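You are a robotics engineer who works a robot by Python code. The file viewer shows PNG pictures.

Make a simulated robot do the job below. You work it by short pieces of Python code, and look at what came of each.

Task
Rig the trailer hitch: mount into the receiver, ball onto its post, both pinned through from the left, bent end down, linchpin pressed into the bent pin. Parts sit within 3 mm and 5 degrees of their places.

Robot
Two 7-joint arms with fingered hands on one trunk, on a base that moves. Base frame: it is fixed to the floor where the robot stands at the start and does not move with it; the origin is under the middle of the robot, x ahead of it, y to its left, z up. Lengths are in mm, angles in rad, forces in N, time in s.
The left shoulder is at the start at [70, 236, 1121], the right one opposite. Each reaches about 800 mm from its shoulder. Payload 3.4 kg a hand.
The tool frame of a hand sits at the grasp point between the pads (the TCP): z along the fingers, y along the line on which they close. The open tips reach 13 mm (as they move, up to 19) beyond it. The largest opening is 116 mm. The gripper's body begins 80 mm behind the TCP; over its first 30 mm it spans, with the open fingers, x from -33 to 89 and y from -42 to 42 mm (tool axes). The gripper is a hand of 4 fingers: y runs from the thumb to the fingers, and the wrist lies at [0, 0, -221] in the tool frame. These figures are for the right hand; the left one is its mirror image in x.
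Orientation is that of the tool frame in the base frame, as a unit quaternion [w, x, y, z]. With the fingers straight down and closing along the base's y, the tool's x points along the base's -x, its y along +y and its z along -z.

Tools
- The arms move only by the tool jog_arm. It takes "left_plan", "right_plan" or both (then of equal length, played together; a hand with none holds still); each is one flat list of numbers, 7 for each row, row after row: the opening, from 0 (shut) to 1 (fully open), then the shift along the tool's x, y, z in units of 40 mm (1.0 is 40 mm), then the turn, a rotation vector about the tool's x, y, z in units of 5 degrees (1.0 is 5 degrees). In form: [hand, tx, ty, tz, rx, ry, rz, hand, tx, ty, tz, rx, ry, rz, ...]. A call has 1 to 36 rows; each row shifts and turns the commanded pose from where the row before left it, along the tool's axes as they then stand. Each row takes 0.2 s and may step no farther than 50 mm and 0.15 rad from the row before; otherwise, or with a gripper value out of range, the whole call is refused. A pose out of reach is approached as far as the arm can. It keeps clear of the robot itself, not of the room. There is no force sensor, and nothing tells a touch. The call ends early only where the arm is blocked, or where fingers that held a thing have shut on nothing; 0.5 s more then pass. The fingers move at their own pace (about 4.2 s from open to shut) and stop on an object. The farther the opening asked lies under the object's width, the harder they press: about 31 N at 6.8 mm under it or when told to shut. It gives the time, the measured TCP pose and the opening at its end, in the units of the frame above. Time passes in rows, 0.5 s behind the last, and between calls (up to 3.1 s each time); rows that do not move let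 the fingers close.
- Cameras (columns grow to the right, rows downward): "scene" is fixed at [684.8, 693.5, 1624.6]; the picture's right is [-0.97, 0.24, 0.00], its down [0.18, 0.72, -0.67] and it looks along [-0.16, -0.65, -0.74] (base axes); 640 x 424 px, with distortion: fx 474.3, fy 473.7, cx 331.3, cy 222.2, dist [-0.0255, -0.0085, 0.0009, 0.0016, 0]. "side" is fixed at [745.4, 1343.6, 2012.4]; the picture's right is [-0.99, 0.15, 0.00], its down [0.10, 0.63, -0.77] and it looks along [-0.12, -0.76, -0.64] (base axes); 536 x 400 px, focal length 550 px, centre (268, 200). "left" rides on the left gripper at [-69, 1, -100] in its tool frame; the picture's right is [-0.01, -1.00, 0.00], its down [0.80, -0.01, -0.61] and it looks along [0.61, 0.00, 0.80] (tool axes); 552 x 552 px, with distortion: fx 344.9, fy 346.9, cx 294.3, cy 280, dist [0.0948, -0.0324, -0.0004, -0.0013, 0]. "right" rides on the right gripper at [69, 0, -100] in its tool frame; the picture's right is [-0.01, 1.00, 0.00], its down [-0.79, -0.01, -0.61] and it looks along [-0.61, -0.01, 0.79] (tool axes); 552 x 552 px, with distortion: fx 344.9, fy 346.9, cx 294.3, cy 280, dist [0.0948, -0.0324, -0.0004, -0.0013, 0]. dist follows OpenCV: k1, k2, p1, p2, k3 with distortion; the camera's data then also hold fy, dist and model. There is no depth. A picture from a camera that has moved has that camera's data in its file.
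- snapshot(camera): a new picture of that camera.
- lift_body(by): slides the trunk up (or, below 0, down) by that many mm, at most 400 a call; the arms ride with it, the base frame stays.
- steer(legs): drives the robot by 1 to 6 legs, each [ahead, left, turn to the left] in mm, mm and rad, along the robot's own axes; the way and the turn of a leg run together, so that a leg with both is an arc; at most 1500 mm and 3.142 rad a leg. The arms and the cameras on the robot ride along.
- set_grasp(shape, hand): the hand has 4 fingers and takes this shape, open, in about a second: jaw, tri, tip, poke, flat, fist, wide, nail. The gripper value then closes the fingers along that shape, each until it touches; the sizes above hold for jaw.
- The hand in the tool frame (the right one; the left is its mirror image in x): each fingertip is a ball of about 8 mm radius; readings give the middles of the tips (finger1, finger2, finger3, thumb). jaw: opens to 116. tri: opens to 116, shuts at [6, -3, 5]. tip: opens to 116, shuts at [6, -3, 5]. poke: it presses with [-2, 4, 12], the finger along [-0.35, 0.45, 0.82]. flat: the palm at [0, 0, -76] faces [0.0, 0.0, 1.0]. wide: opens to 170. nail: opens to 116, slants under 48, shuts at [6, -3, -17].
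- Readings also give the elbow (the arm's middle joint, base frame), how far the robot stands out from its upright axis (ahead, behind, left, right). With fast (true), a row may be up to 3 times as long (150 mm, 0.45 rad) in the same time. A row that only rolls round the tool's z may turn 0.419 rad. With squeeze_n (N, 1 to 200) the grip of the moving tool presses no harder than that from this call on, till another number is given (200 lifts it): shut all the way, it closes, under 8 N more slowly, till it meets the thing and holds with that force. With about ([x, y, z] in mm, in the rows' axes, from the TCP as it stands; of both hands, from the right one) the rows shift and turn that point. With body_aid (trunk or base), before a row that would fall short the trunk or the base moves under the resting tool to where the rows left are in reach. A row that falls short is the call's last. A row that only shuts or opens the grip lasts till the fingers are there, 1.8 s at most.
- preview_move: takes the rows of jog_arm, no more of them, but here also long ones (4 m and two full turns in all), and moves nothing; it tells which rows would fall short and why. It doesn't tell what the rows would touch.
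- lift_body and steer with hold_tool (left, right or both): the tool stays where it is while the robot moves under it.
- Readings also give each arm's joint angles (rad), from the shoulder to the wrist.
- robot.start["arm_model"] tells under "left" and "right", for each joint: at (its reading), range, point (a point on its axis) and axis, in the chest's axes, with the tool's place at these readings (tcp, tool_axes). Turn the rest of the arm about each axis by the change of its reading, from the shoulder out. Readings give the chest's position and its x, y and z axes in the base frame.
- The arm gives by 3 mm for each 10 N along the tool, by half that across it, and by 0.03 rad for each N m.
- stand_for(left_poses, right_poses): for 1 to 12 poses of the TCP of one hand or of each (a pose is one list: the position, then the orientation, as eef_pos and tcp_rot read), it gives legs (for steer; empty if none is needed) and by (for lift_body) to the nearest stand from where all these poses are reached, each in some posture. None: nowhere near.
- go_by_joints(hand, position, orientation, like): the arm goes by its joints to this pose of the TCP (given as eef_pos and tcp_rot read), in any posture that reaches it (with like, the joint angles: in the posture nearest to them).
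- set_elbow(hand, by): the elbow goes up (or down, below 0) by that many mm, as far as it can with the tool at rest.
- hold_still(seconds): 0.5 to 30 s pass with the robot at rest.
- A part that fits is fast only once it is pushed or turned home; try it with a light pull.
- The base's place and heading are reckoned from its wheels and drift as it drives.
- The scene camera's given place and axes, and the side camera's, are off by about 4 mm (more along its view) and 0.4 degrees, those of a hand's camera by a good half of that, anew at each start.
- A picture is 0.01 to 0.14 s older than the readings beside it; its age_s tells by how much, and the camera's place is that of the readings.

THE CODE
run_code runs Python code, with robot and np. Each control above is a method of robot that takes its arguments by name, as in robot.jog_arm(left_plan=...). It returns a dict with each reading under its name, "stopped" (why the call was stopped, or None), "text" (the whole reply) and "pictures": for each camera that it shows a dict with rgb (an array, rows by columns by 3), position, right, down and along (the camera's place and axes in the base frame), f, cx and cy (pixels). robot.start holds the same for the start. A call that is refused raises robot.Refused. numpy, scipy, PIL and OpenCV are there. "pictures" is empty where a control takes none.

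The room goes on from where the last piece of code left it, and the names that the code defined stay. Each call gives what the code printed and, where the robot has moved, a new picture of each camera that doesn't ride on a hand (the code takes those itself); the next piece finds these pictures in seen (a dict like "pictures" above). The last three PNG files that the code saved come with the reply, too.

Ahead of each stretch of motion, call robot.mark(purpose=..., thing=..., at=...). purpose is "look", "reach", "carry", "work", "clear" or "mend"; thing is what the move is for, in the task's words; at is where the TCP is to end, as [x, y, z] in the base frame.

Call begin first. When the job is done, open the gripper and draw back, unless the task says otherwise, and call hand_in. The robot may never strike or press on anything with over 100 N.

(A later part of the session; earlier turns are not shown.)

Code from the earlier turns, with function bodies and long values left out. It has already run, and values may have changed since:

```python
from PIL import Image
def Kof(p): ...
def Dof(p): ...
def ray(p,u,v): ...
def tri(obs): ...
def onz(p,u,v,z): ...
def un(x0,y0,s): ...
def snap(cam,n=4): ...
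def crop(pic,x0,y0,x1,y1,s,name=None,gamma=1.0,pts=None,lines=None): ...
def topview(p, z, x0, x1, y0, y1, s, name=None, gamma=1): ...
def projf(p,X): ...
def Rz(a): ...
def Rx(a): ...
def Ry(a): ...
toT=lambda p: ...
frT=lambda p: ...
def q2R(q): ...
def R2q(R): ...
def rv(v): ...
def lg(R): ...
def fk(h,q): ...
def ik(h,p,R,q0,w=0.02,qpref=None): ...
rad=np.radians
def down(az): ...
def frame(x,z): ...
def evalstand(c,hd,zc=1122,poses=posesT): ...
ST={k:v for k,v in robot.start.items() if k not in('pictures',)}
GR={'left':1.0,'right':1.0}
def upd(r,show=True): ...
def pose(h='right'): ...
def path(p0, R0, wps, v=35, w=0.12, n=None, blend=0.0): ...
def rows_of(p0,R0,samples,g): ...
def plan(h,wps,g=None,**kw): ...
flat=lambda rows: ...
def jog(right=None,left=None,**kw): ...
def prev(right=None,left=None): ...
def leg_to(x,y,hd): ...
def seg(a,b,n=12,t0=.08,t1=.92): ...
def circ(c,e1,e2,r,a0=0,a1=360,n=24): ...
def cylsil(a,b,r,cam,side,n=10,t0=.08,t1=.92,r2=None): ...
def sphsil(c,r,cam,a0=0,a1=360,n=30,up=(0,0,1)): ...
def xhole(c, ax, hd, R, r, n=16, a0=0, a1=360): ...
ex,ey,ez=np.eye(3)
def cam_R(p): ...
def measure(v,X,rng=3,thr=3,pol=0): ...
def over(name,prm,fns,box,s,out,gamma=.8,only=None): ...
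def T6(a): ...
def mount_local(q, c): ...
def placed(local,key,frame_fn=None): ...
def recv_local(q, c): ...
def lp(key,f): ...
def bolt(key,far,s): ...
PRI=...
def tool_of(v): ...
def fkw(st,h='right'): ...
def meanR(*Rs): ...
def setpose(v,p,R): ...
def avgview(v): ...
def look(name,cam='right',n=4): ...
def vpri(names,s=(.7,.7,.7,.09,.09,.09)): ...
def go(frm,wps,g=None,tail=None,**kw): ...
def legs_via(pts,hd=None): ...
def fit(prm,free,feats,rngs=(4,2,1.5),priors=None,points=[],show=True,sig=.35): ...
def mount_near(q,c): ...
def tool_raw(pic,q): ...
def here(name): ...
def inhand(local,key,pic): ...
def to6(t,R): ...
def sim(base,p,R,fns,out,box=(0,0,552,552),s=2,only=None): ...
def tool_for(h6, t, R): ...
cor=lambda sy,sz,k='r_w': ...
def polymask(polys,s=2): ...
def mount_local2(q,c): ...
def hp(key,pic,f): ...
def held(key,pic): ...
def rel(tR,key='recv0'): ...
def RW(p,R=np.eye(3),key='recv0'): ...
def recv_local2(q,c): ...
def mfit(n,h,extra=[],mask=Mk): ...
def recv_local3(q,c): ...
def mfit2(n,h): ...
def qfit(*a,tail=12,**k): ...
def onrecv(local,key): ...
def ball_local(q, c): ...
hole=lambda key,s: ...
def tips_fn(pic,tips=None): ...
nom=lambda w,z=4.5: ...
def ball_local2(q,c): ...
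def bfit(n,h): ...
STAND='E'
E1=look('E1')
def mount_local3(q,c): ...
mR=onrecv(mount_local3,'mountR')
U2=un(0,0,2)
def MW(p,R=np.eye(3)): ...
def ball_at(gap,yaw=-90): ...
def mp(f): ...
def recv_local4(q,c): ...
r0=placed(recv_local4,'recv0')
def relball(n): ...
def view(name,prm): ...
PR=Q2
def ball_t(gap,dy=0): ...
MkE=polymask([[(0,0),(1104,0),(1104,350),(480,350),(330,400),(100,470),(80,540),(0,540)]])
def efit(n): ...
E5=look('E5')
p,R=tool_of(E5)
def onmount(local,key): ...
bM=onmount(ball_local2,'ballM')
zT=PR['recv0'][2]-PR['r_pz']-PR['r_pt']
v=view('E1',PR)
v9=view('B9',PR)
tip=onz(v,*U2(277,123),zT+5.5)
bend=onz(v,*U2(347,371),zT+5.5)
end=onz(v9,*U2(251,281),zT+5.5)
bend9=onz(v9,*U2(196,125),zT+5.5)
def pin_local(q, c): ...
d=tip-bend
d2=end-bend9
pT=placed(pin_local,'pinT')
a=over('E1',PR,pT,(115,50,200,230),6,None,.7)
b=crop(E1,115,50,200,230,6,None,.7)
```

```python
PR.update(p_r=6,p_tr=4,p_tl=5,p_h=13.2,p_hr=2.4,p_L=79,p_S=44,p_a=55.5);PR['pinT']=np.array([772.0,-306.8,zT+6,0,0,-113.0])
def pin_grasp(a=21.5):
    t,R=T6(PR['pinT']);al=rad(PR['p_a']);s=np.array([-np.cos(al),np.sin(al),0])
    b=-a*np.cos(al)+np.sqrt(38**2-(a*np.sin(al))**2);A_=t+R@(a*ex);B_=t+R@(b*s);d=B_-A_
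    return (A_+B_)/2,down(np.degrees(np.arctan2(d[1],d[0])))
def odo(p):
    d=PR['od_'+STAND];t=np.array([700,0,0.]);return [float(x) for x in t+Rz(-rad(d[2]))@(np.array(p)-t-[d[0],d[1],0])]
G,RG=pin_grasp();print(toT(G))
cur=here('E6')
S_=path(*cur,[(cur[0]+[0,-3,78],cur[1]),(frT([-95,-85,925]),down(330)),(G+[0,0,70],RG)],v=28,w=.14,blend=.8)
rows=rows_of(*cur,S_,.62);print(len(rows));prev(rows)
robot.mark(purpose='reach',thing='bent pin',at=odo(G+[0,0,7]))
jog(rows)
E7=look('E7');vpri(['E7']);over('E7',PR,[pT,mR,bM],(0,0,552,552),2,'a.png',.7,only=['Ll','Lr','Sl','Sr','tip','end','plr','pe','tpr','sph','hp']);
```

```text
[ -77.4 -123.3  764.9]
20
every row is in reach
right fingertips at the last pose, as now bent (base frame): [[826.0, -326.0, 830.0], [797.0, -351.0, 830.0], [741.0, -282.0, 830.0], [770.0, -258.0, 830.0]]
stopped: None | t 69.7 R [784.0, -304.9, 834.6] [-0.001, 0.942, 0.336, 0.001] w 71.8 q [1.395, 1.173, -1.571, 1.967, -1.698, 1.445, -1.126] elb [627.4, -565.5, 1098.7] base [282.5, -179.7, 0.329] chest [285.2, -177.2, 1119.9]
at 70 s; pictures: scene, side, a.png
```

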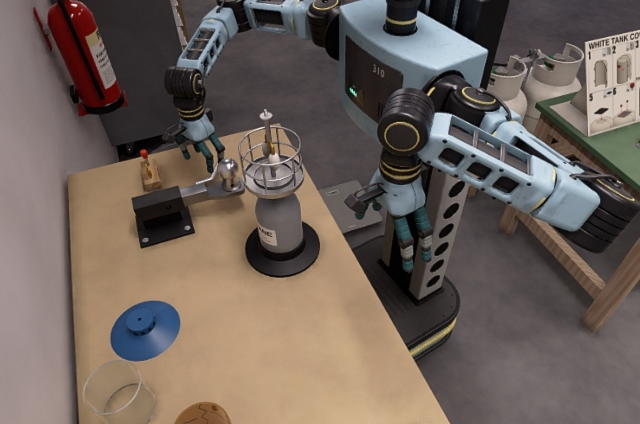

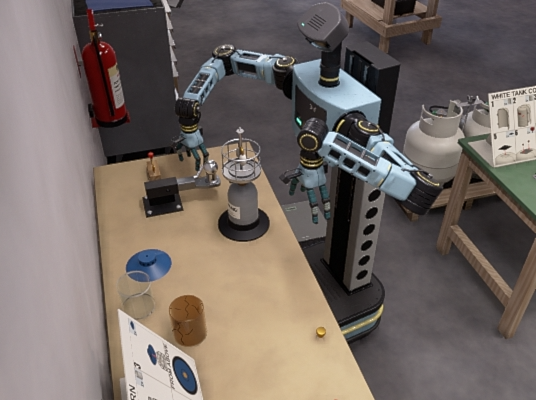

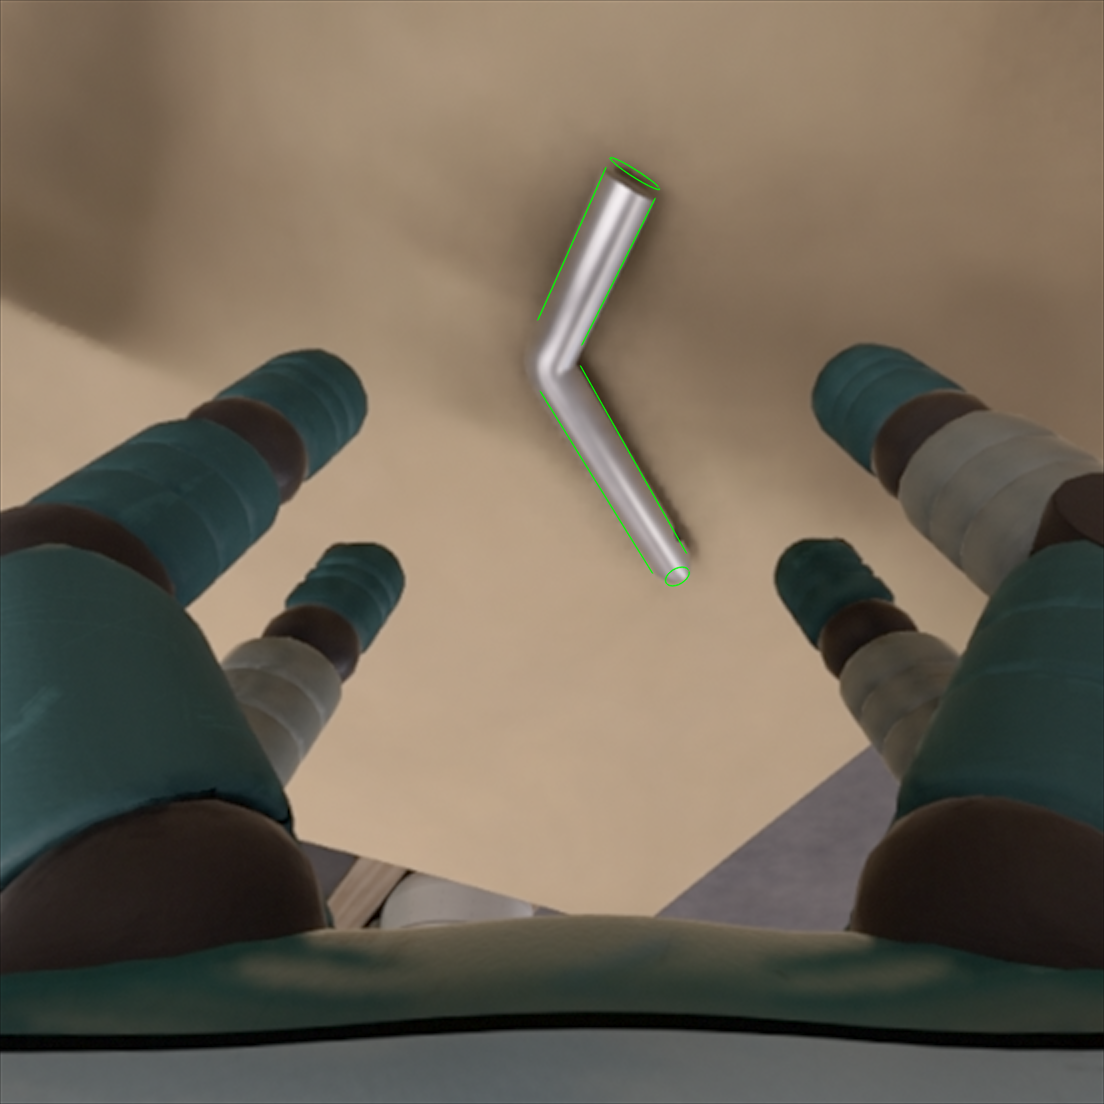

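```python
a=over('E7',PR,pT,(250,70,360,300),5,None,.7);b=crop(E7,250,70,360,300,5,None,.7);Image.fromarray(np.hstack([a,b])).save('b.png')
go(here('E7'),[(G+[0,0,9],RG)],g=.27,v=16)
E8=look('E8');vpri(['E8']);print(here('E8')[0]-G,ST['right_fingertips'])
a=over('E8',PR,pT,(220,100,400,400),3.6,None,.7);b=crop(E8,220,100,400,400,3.6,None,.7);Image.fromarray(np.hstack([a,b])).save('a.png')
```

```text
stopped: None | t 71.2 R [783.4, -303.0, 774.7] [0.0, 0.942, 0.336, 0.0] w 30.2 q [1.332, 1.121, -1.676, 1.897, -1.778, 1.302, -1.119] elb [635.4, -557.4, 1082.9] base [282.5, -179.7, 0.329] chest [286.5, -177.4, 1119.5]
[0.08819077 0.17174061 9.24106926] [[18.3, 24.4, 4.9], [-19.4, 22.7, 5.2], [-18.8, -24.0, 4.7], [18.8, -24.4, 5.6]]
at 71 s; pictures: scene, side, b.png, a.png
```

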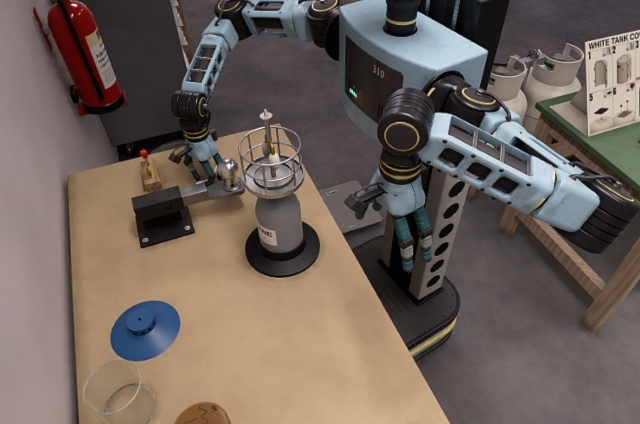

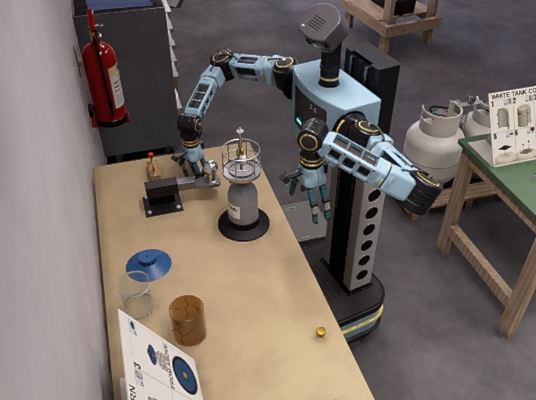

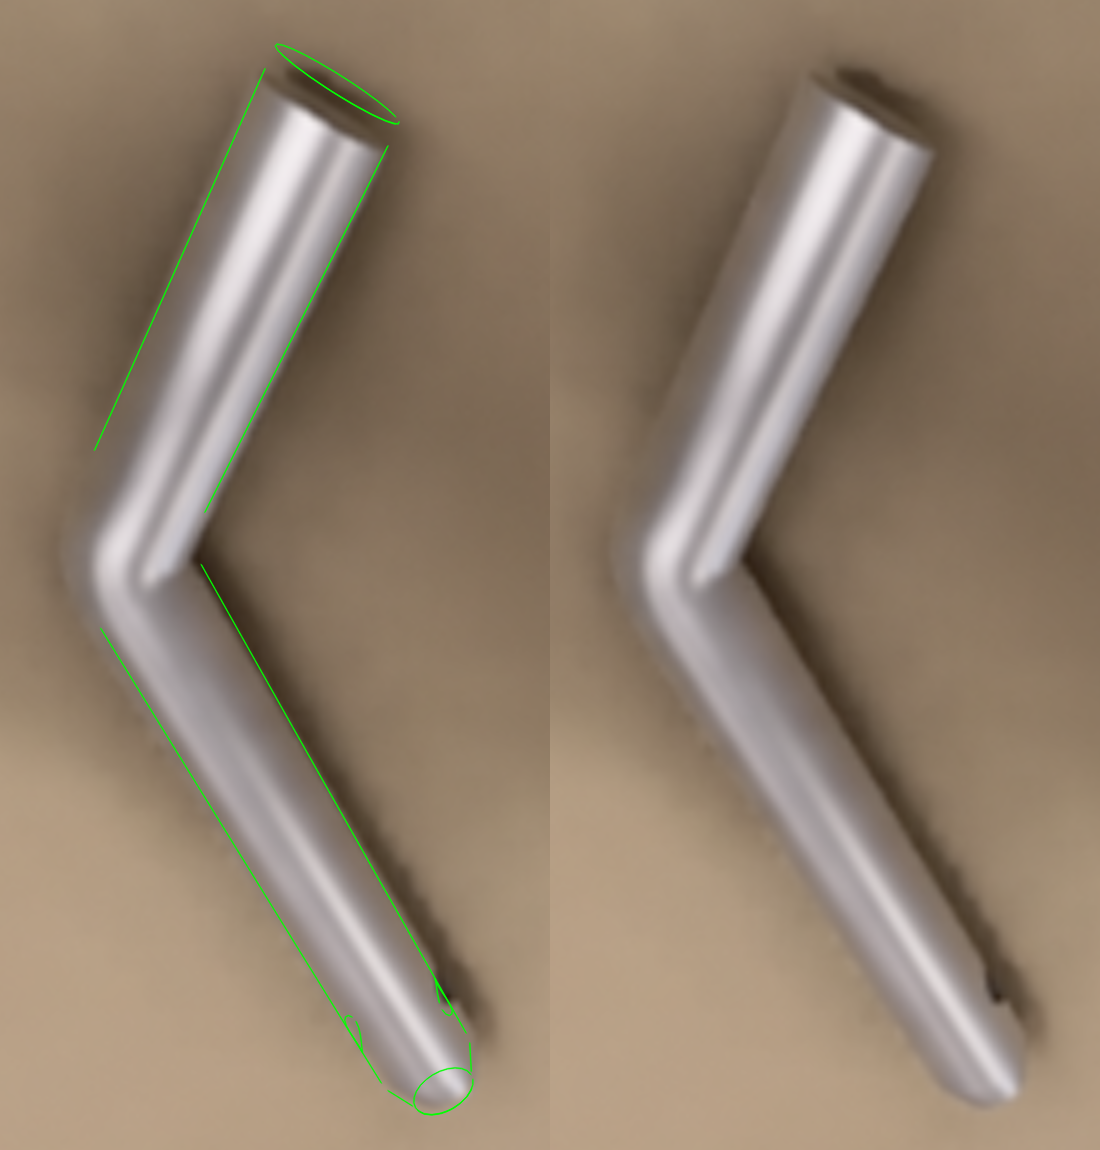

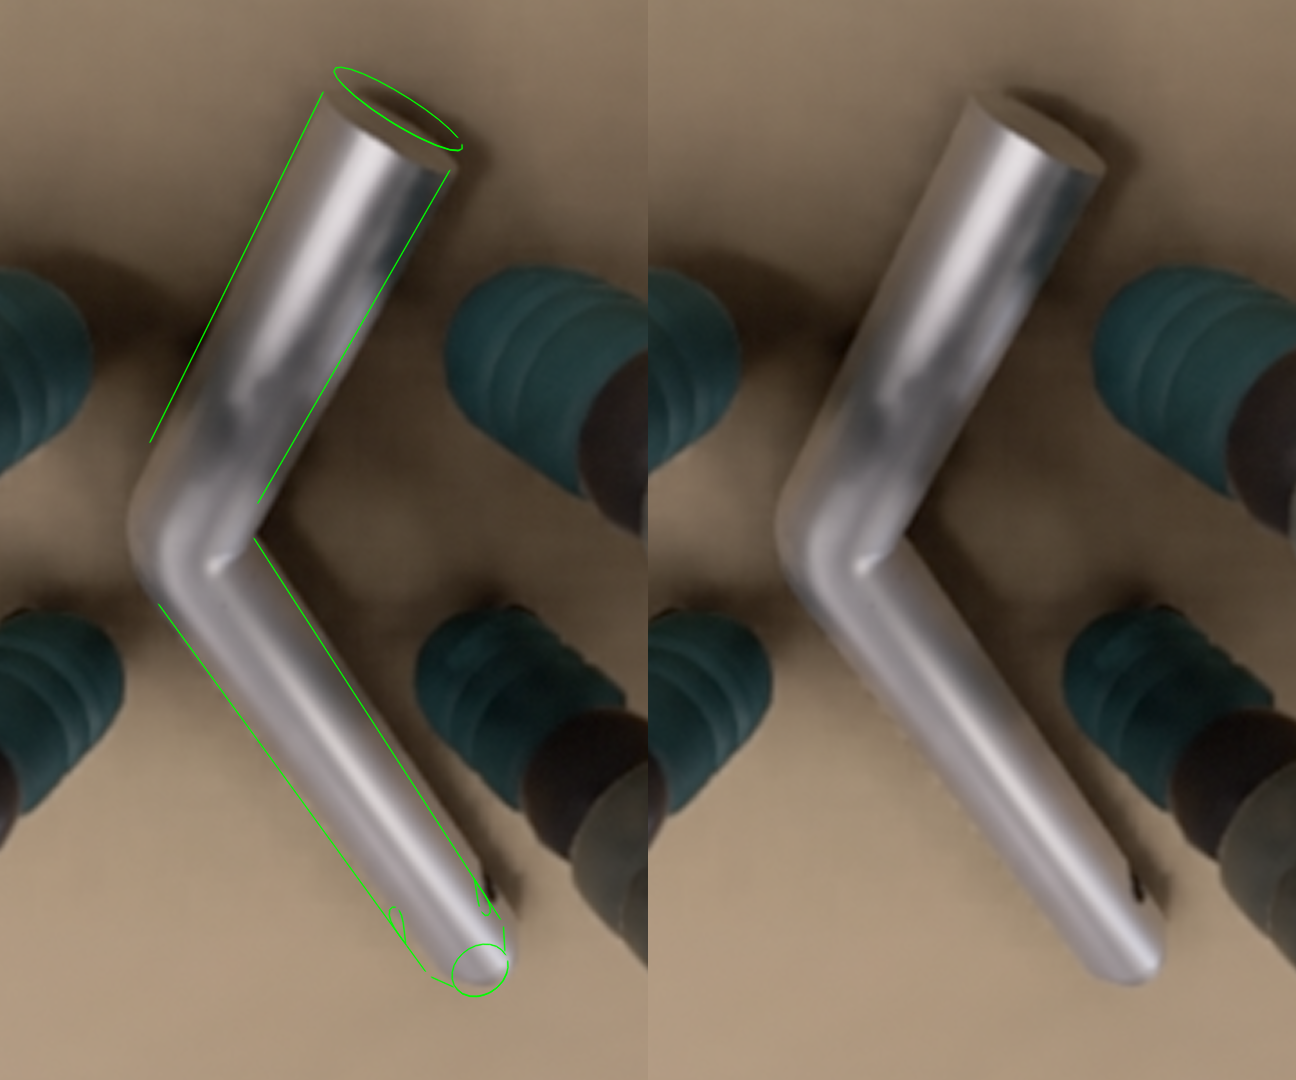

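```python
_pl=pin_local
def pin_local2(q,c):
    C=_pl(q,c);r,S,a=q['p_r'],q['p_S'],rad(q['p_a']);s=np.array([-np.cos(a),np.sin(a),0]);return C
PR.update(p_S=42,p_L=78)
PRI['pinT']=([772,-307,zT+6,0,0,-113],[5,5,.3,.05,.05,3]);PRI['p_tr']=(4,.3)
E8c=un(220,100,3.6);E1c=un(115,50,6);E7c=un(250,70,5)
ph=lambda s:lp('pinT',lambda q:[q['p_L']-q['p_h'],s*(q['p_r']-.3),0])
inner=lp('pinT',lambda q:[q['p_r']*np.tan(rad(q['p_a'])/2),q['p_r'],0])
ptsP=[('E1',ph(-1),E1c(750-510,222),.4),('B10',ph(-1),un(0,130,10)(183,280),1.2),('E1',lp('pinT',lambda q:[q['p_L'],0,0]),E1c(650-510,69),.4)]
fP=[('E8',pT,['Ll','Lr','Sl','Sr','endU','tipU'],None,1.2),('E7',pT,['Ll','Lr','Sl','Sr','endU','tipU'],None,1.2)]
PR=qfit(PR,['pinT','p_r','p_L','p_S','p_a','p_h','p_tr','v_E7','v_E8'],fP,rngs=(3,2,1.2),points=ptsP,show=2)
G,RG=pin_grasp();p,R=here('E8');print(R.T@(G-p),np.degrees(lg(R.T@RG)))
over('E8',PR,pT,(220,100,400,400),3.6,'a.png',.7);
```

```text
pinT [ 770.22 -308.69  764.61   -0.      0.01 -111.53] +- [0.24 0.27 0.26 0.05 0.05 0.09]
p_r 6.32 +- [0.02]; p_L 75.83 +- [0.28]; p_S 43.51 +- [0.15]; p_a 56.25 +- [0.12]; p_h 13.51 +- [0.27]; p_tr 3.93 +- [0.16]; v_E7 [ 0.02 -1.11  0.73 -0.05  0.    0.05] +- [0.32 0.33 0.48 0.09 0.09 0.07]
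v_E8 [-0.63 -0.42  0.83  0.01 -0.   -0.05] +- [0.31 0.32 0.36 0.08 0.09 0.07]

E8 Ll:-0.05/0.25(24) Lr:0.04/0.15(22) Sl:0.06/0.14(14) Sr:-0.01/0.11(14) endU:0.06/0.26(8) tipU:0.08/0.21(8)
E7 Ll:-0.10/0.19(18) Lr:0.01/0.08(22) Sl:0.07/0.15(14) Sr:-0.11/0.15(13) endU:-0.04/0.10(8) tipU:-0.18/0.45(7)
E1 [ 0.28 -0.18]; B10 [0.38 0.84]; E1 [-0.23  0.36]; 
[-1.7427775   0.66854862 10.36904982] [-0.0172162  -0.04445503 -1.27791282]
at 71 s; pictures: a.png
```

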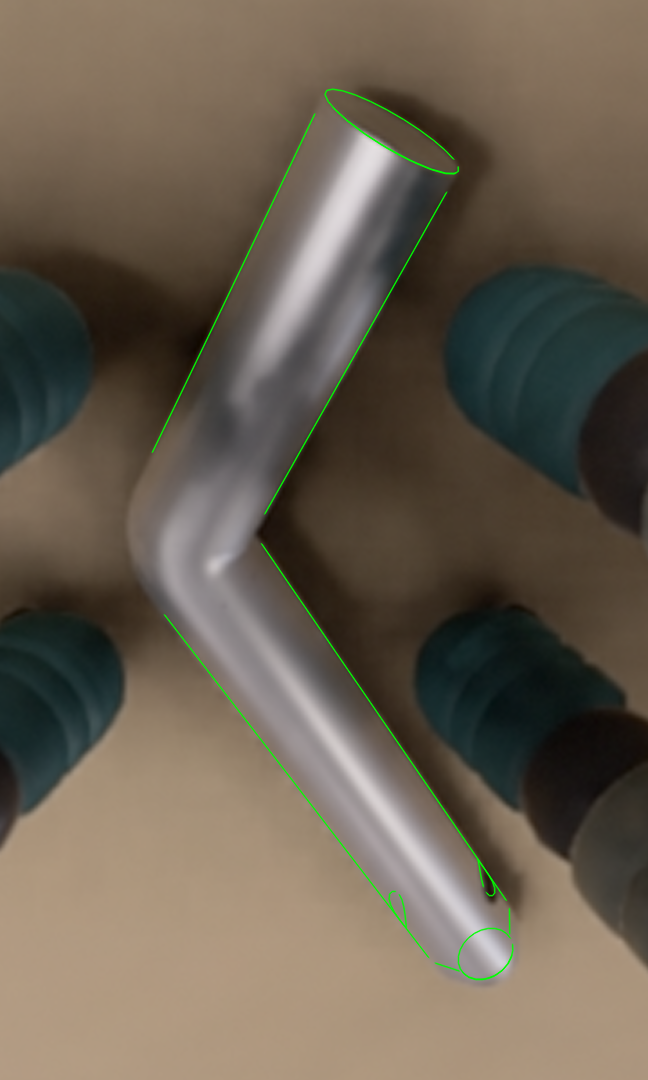

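```python
cur=here('E8')
rows=rows_of(*cur,path(*cur,[(G+[0,0,6.7],RG)],n=2),.27)
rows=np.vstack([rows,[[.27,0,0,0,0,0,0],[0,0,0,0,0,0,0],[0,0,0,0,0,0,0]]])
jog(rows,squeeze_n=14);print(ST['right_fingertips'])
E9=look('E9');vpri(['E9'])
over('E9',PR,pT,(170,100,440,420),3.5,'a.png',.7,only=['Ll','Lr','Sl','Sr','end','tip']);
```

```text
stopped: None | t 73.7 R [782.5, -304.4, 772.7] [-0.001, 0.937, 0.349, 0.001] w 12.0 q [1.328, 1.126, -1.676, 1.897, -1.782, 1.297, -1.148] elb [633.2, -558.9, 1081.0] base [282.5, -179.7, 0.329] chest [285.5, -177.4, 1121.1]
[[19.5, 13.1, 4.1], [-18.5, 10.9, 3.6], [-18.7, -12.2, 3.7], [19.6, -12.1, 3.6]]
at 74 s; pictures: scene, side, a.png
```

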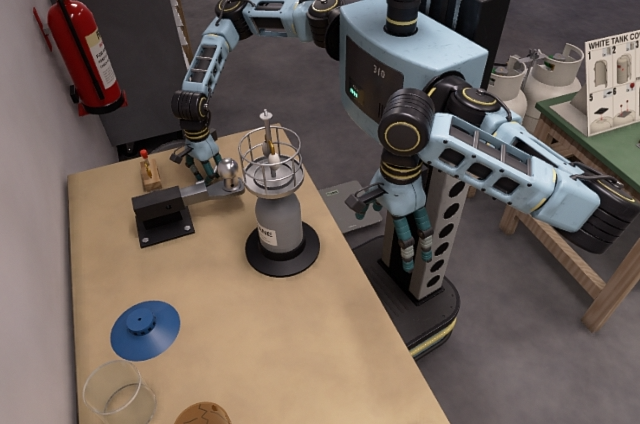

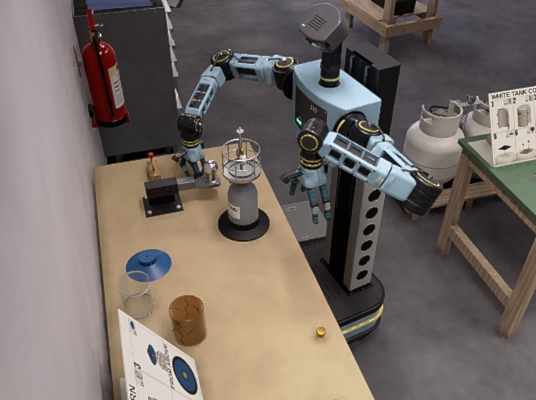

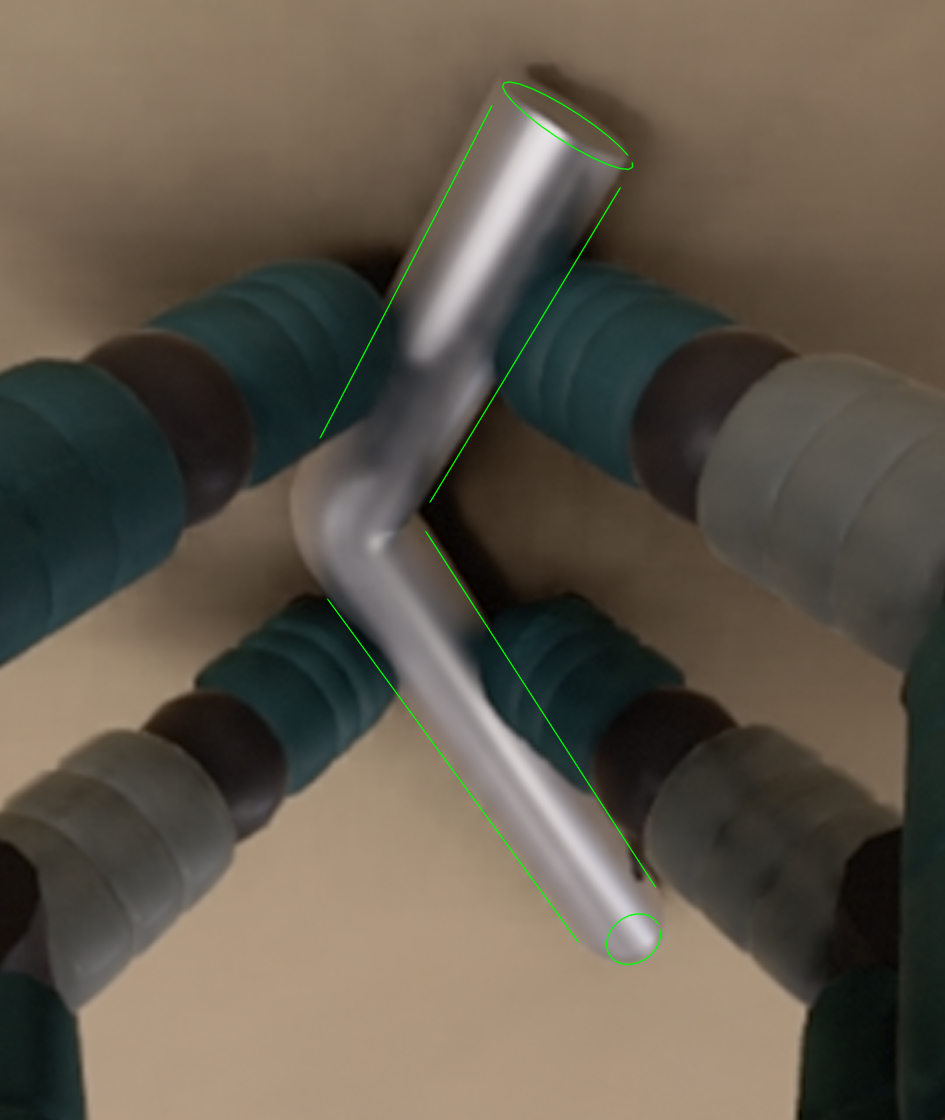

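```python
robot.mark(purpose='carry',thing='bent pin',at=odo(RW([44,70,7])[0]))
cur=here('E9');go(cur,[(cur[0]+[0,0,22],cur[1])],n=4)
print(ST['right_fingertips'])
E10=look('E10');vpri(['E10'])
d=np.dstack([E9['f32'].mean(2),E10['f32'].mean(2),E10['f32'].mean(2)])
Image.fromarray(np.hstack([crop(d,220,100,400,400,3.6,None,.7),crop(E10,220,100,400,400,3.6,None,.7)])).save('a.png')
```

```text
stopped: stopped in row 4 (right hand): the held thing left the tool; the commanded pose is now the measured one | t 75.2 R [782.8, -304.3, 791.2] [0.0, 0.937, 0.349, 0.0] w 0.0 q [1.356, 1.143, -1.651, 1.927, -1.754, 1.344, -1.147] elb [630.9, -560.2, 1088.3] base [282.4, -179.7, 0.329] chest [286.5, -178.3, 1120.6]
[[18.8, 7.3, 5.3], [-18.7, 6.8, 5.0], [-18.3, -6.3, 4.9], [19.1, -6.8, 5.1]]
at 75 s; pictures: scene, side, a.png
```

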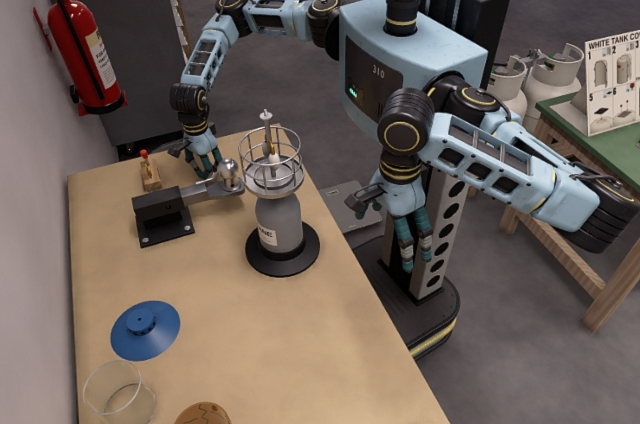

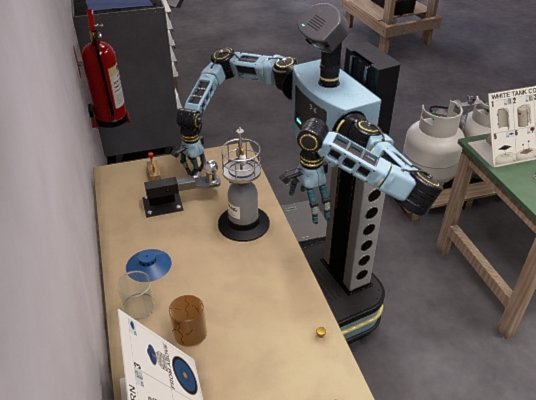

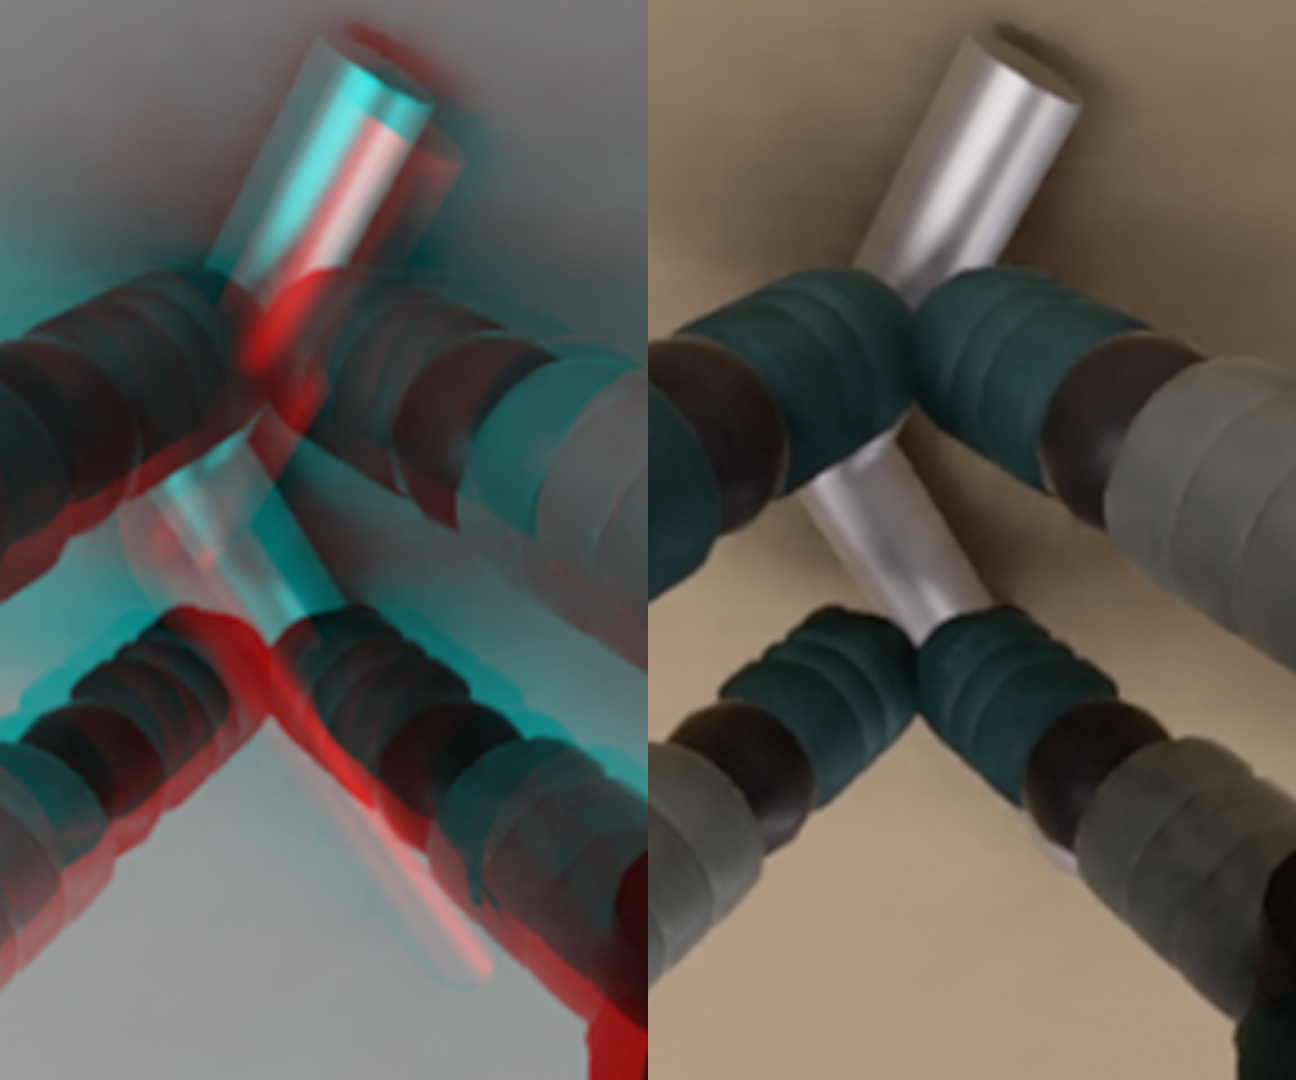

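```python
Q=fit(PR,['v_E9'],[('E9',pT,['Ll','Sl','Sr','endU','tipU','Lr'],None,1.2)],rngs=(4,2,1.2),show=0);p,R=tool_raw('E9',Q);print('pin in tool at E9',R.T@(G-p))
t,R=T6(PR['pinT'])
robot.mark(purpose='mend',thing='bent pin',at=odo(t+R@[16,0,0]))
upd(robot.set_grasp(shape='nail',hand='right'));GR['right']=1.0;print(ST['right_fingertips'])
F1=look('F1');SF1=look('SF1','scene');vpri(['F1'])
over('F1',PR,[pT,tips_fn('F1')],(0,0,552,552),2,'a.png',.7);crop(SF1,160,110,260,200,10,'b.png',.7);
```

```text
pin in tool at E9 [-0.13674624  0.10897629  9.06428213]
stopped: None | t 76.1 R [782.7, -304.3, 791.1] [0.0, 0.937, 0.349, 0.0] w 115.9 q [1.356, 1.143, -1.651, 1.927, -1.754, 1.344, -1.147] elb [630.9, -560.2, 1088.3] base [282.5, -179.7, 0.329] chest [286.5, -178.3, 1120.6]
[[18.7, 60.8, 7.3], [-18.4, 60.1, 7.2], [-18.4, -61.7, 7.4], [19.3, -61.3, 6.3]]
at 76 s; pictures: scene, side, a.png, b.png
```

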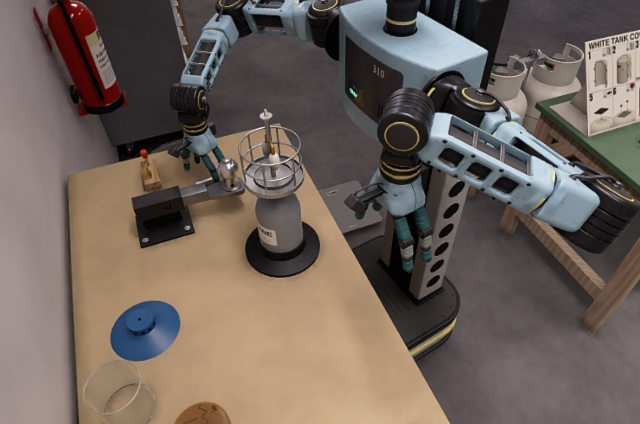

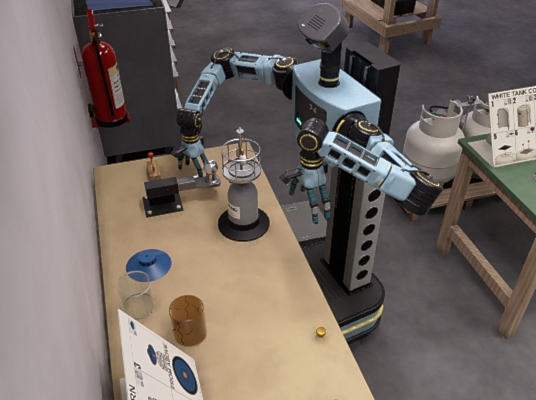

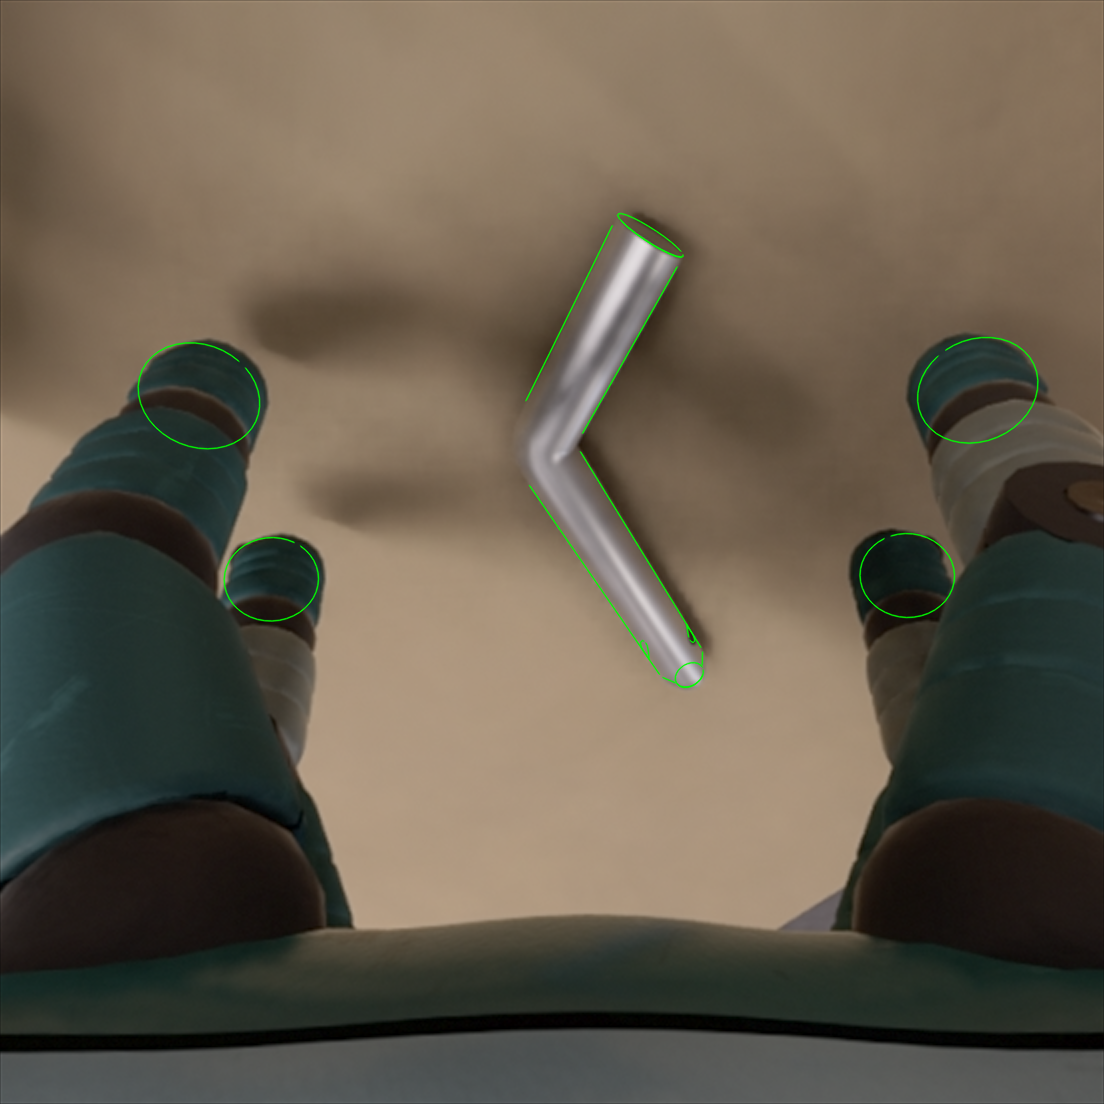

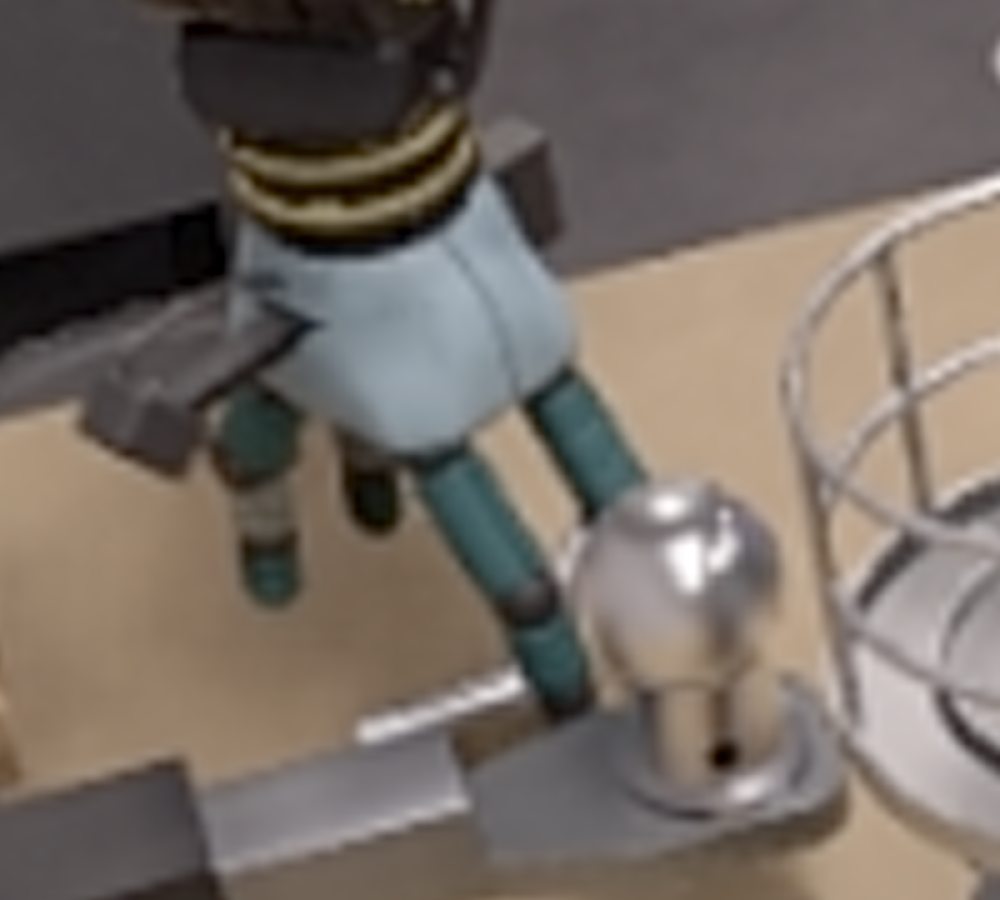

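```python
PR=qfit(PR,['v_F1'],[('F1',pT,['Ll','Sl','Sr','endU','tipU','Lr'],None,1.2)],rngs=(4,2,1.2),show=2)
t,R=T6(PR['pinT']);cur=here('F1');RG2=down(PR['pinT'][5]+180);G2=t+R@[27,0,0];print(cur[0]-G2)
go(cur,[(np.r_[G2[:2],cur[0][2]],RG2)],g=.2,tail=[.2,.2]);print(ST['right_fingertips'])
```

```text
v_F1 [ 0.28  0.3   1.02  0.   -0.01  0.05] +- [0.05 0.05 0.16 0.08 0.09 0.04]

F1 Ll:-0.06/0.22(24) Sl:0.16/0.17(14) Sr:-0.15/0.11(14) endU:-0.02/0.16(8) tipU:0.01/0.54(8) Lr:-0.02/0.23(23)

[17.23708655 17.55939702 28.30747861]
stopped: None | t 78.2 R [766.4, -322.9, 793.6] [0.001, 0.826, 0.563, -0.001] w 22.2 q [1.347, 1.229, -1.658, 2.012, -1.77, 1.337, -1.63] elb [614.0, -579.2, 1089.4] base [282.5, -179.7, 0.329] chest [286.4, -178.3, 1120.6]
[[19.6, 18.1, -17.8], [-18.6, 18.6, -18.5], [-18.8, -18.9, -18.3], [19.4, -18.4, -18.1]]
at 78 s; pictures: scene, side
```

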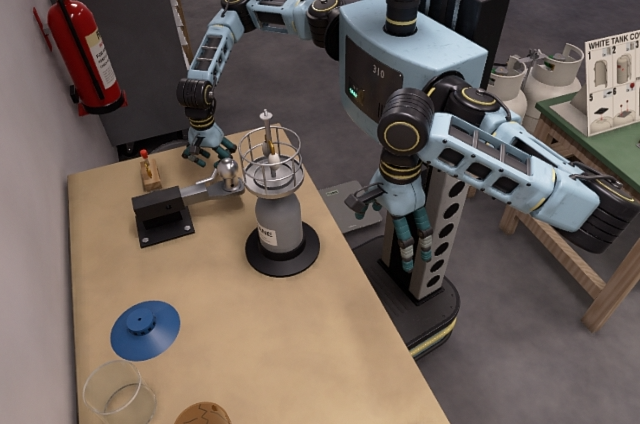

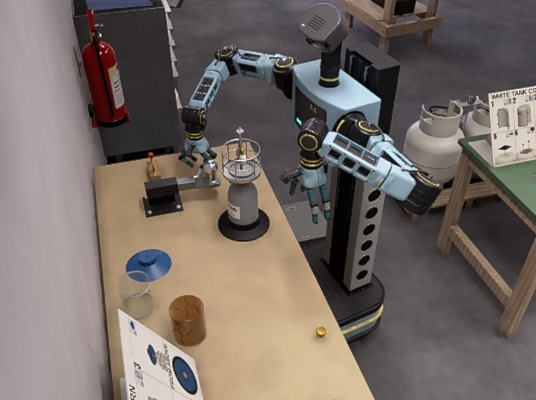

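```python
F2=look('F2');SF2=look('SF2','scene');vpri(['F2'])
r=robot.preview_move(right_plan=[.2,0,0,0,0,0,0]);print(r['text'])
over('F2',PR,[pT,tips_fn('F2')],(0,0,552,552),2,'a.png',.6);
```

```text
every row is in reach
right fingertips at the last pose, as now bent (base frame): [[789.0, -310.0, 810.0], [775.0, -346.0, 810.0], [741.0, -332.0, 810.0], [755.0, -297.0, 810.0]]
at 78 s; pictures: scene, side, a.png
```

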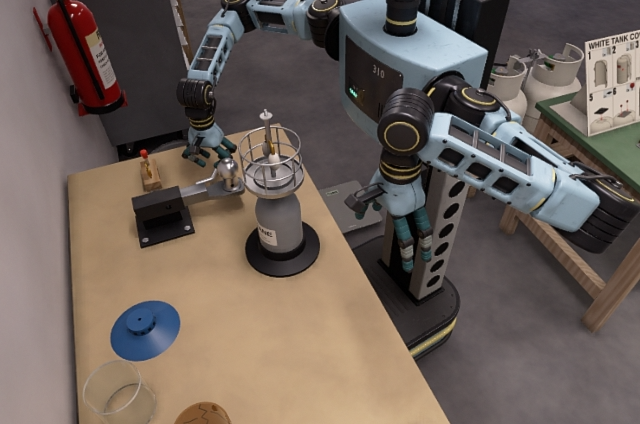

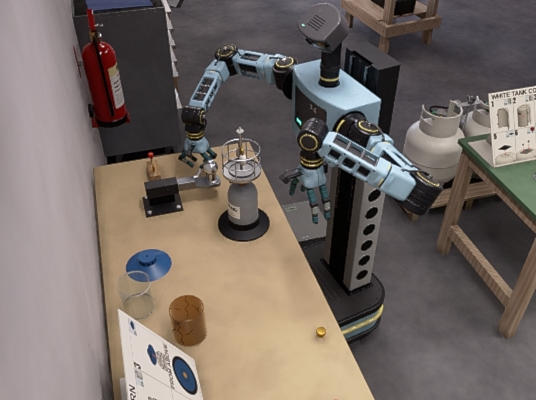

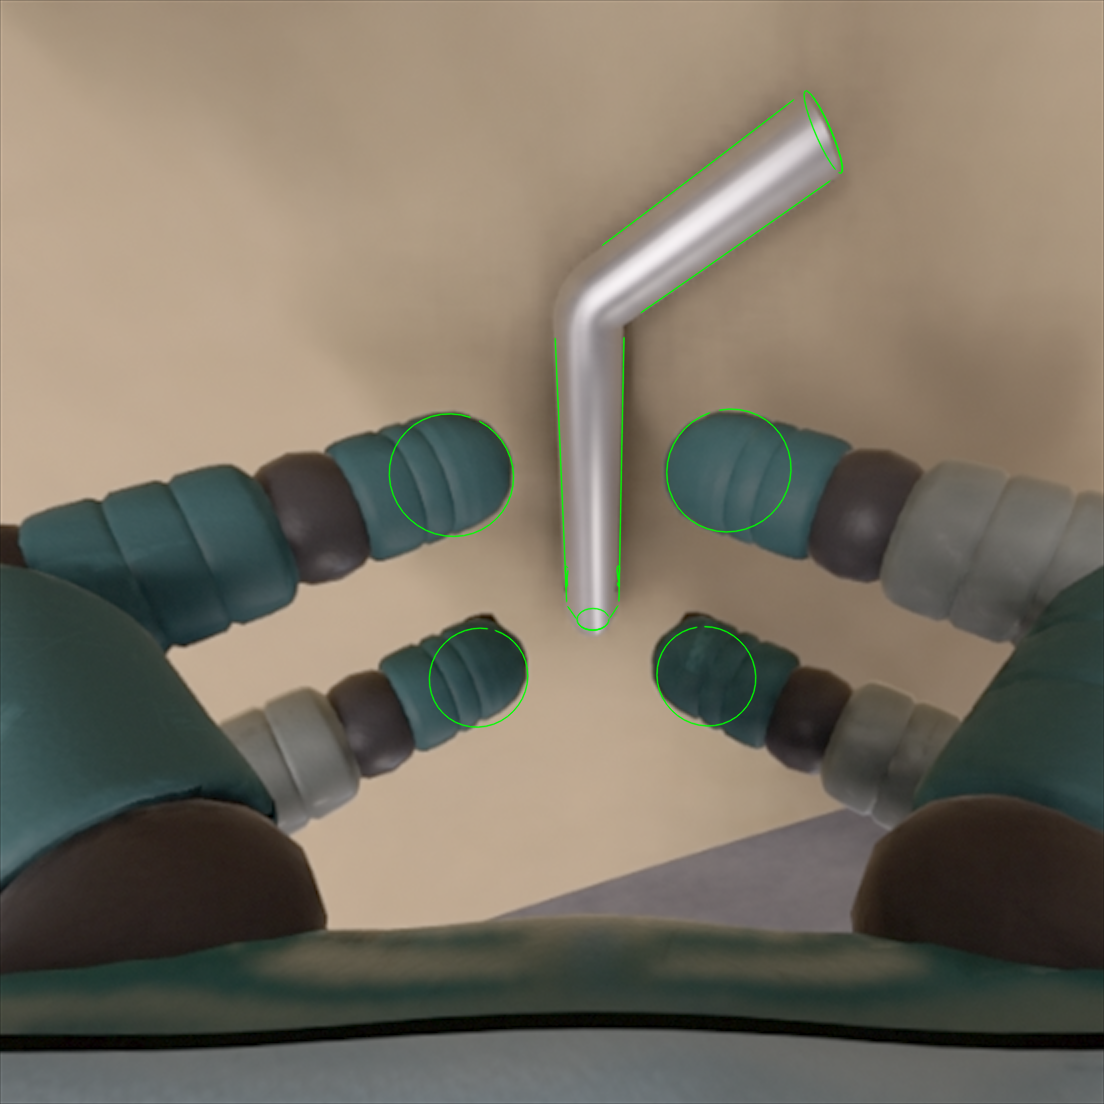

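```python
F2b=snap('right',10)
crop(F2b,185,290,405,390,6,'a.png',.45)
crop(E10,205,255,385,345,7,'b.png',.45)
LL=snap('left',6);crop(LL,0,150,552,400,2.4,'c.png',.5);
```

```text
at 78 s; pictures: a.png, b.png, c.png
```

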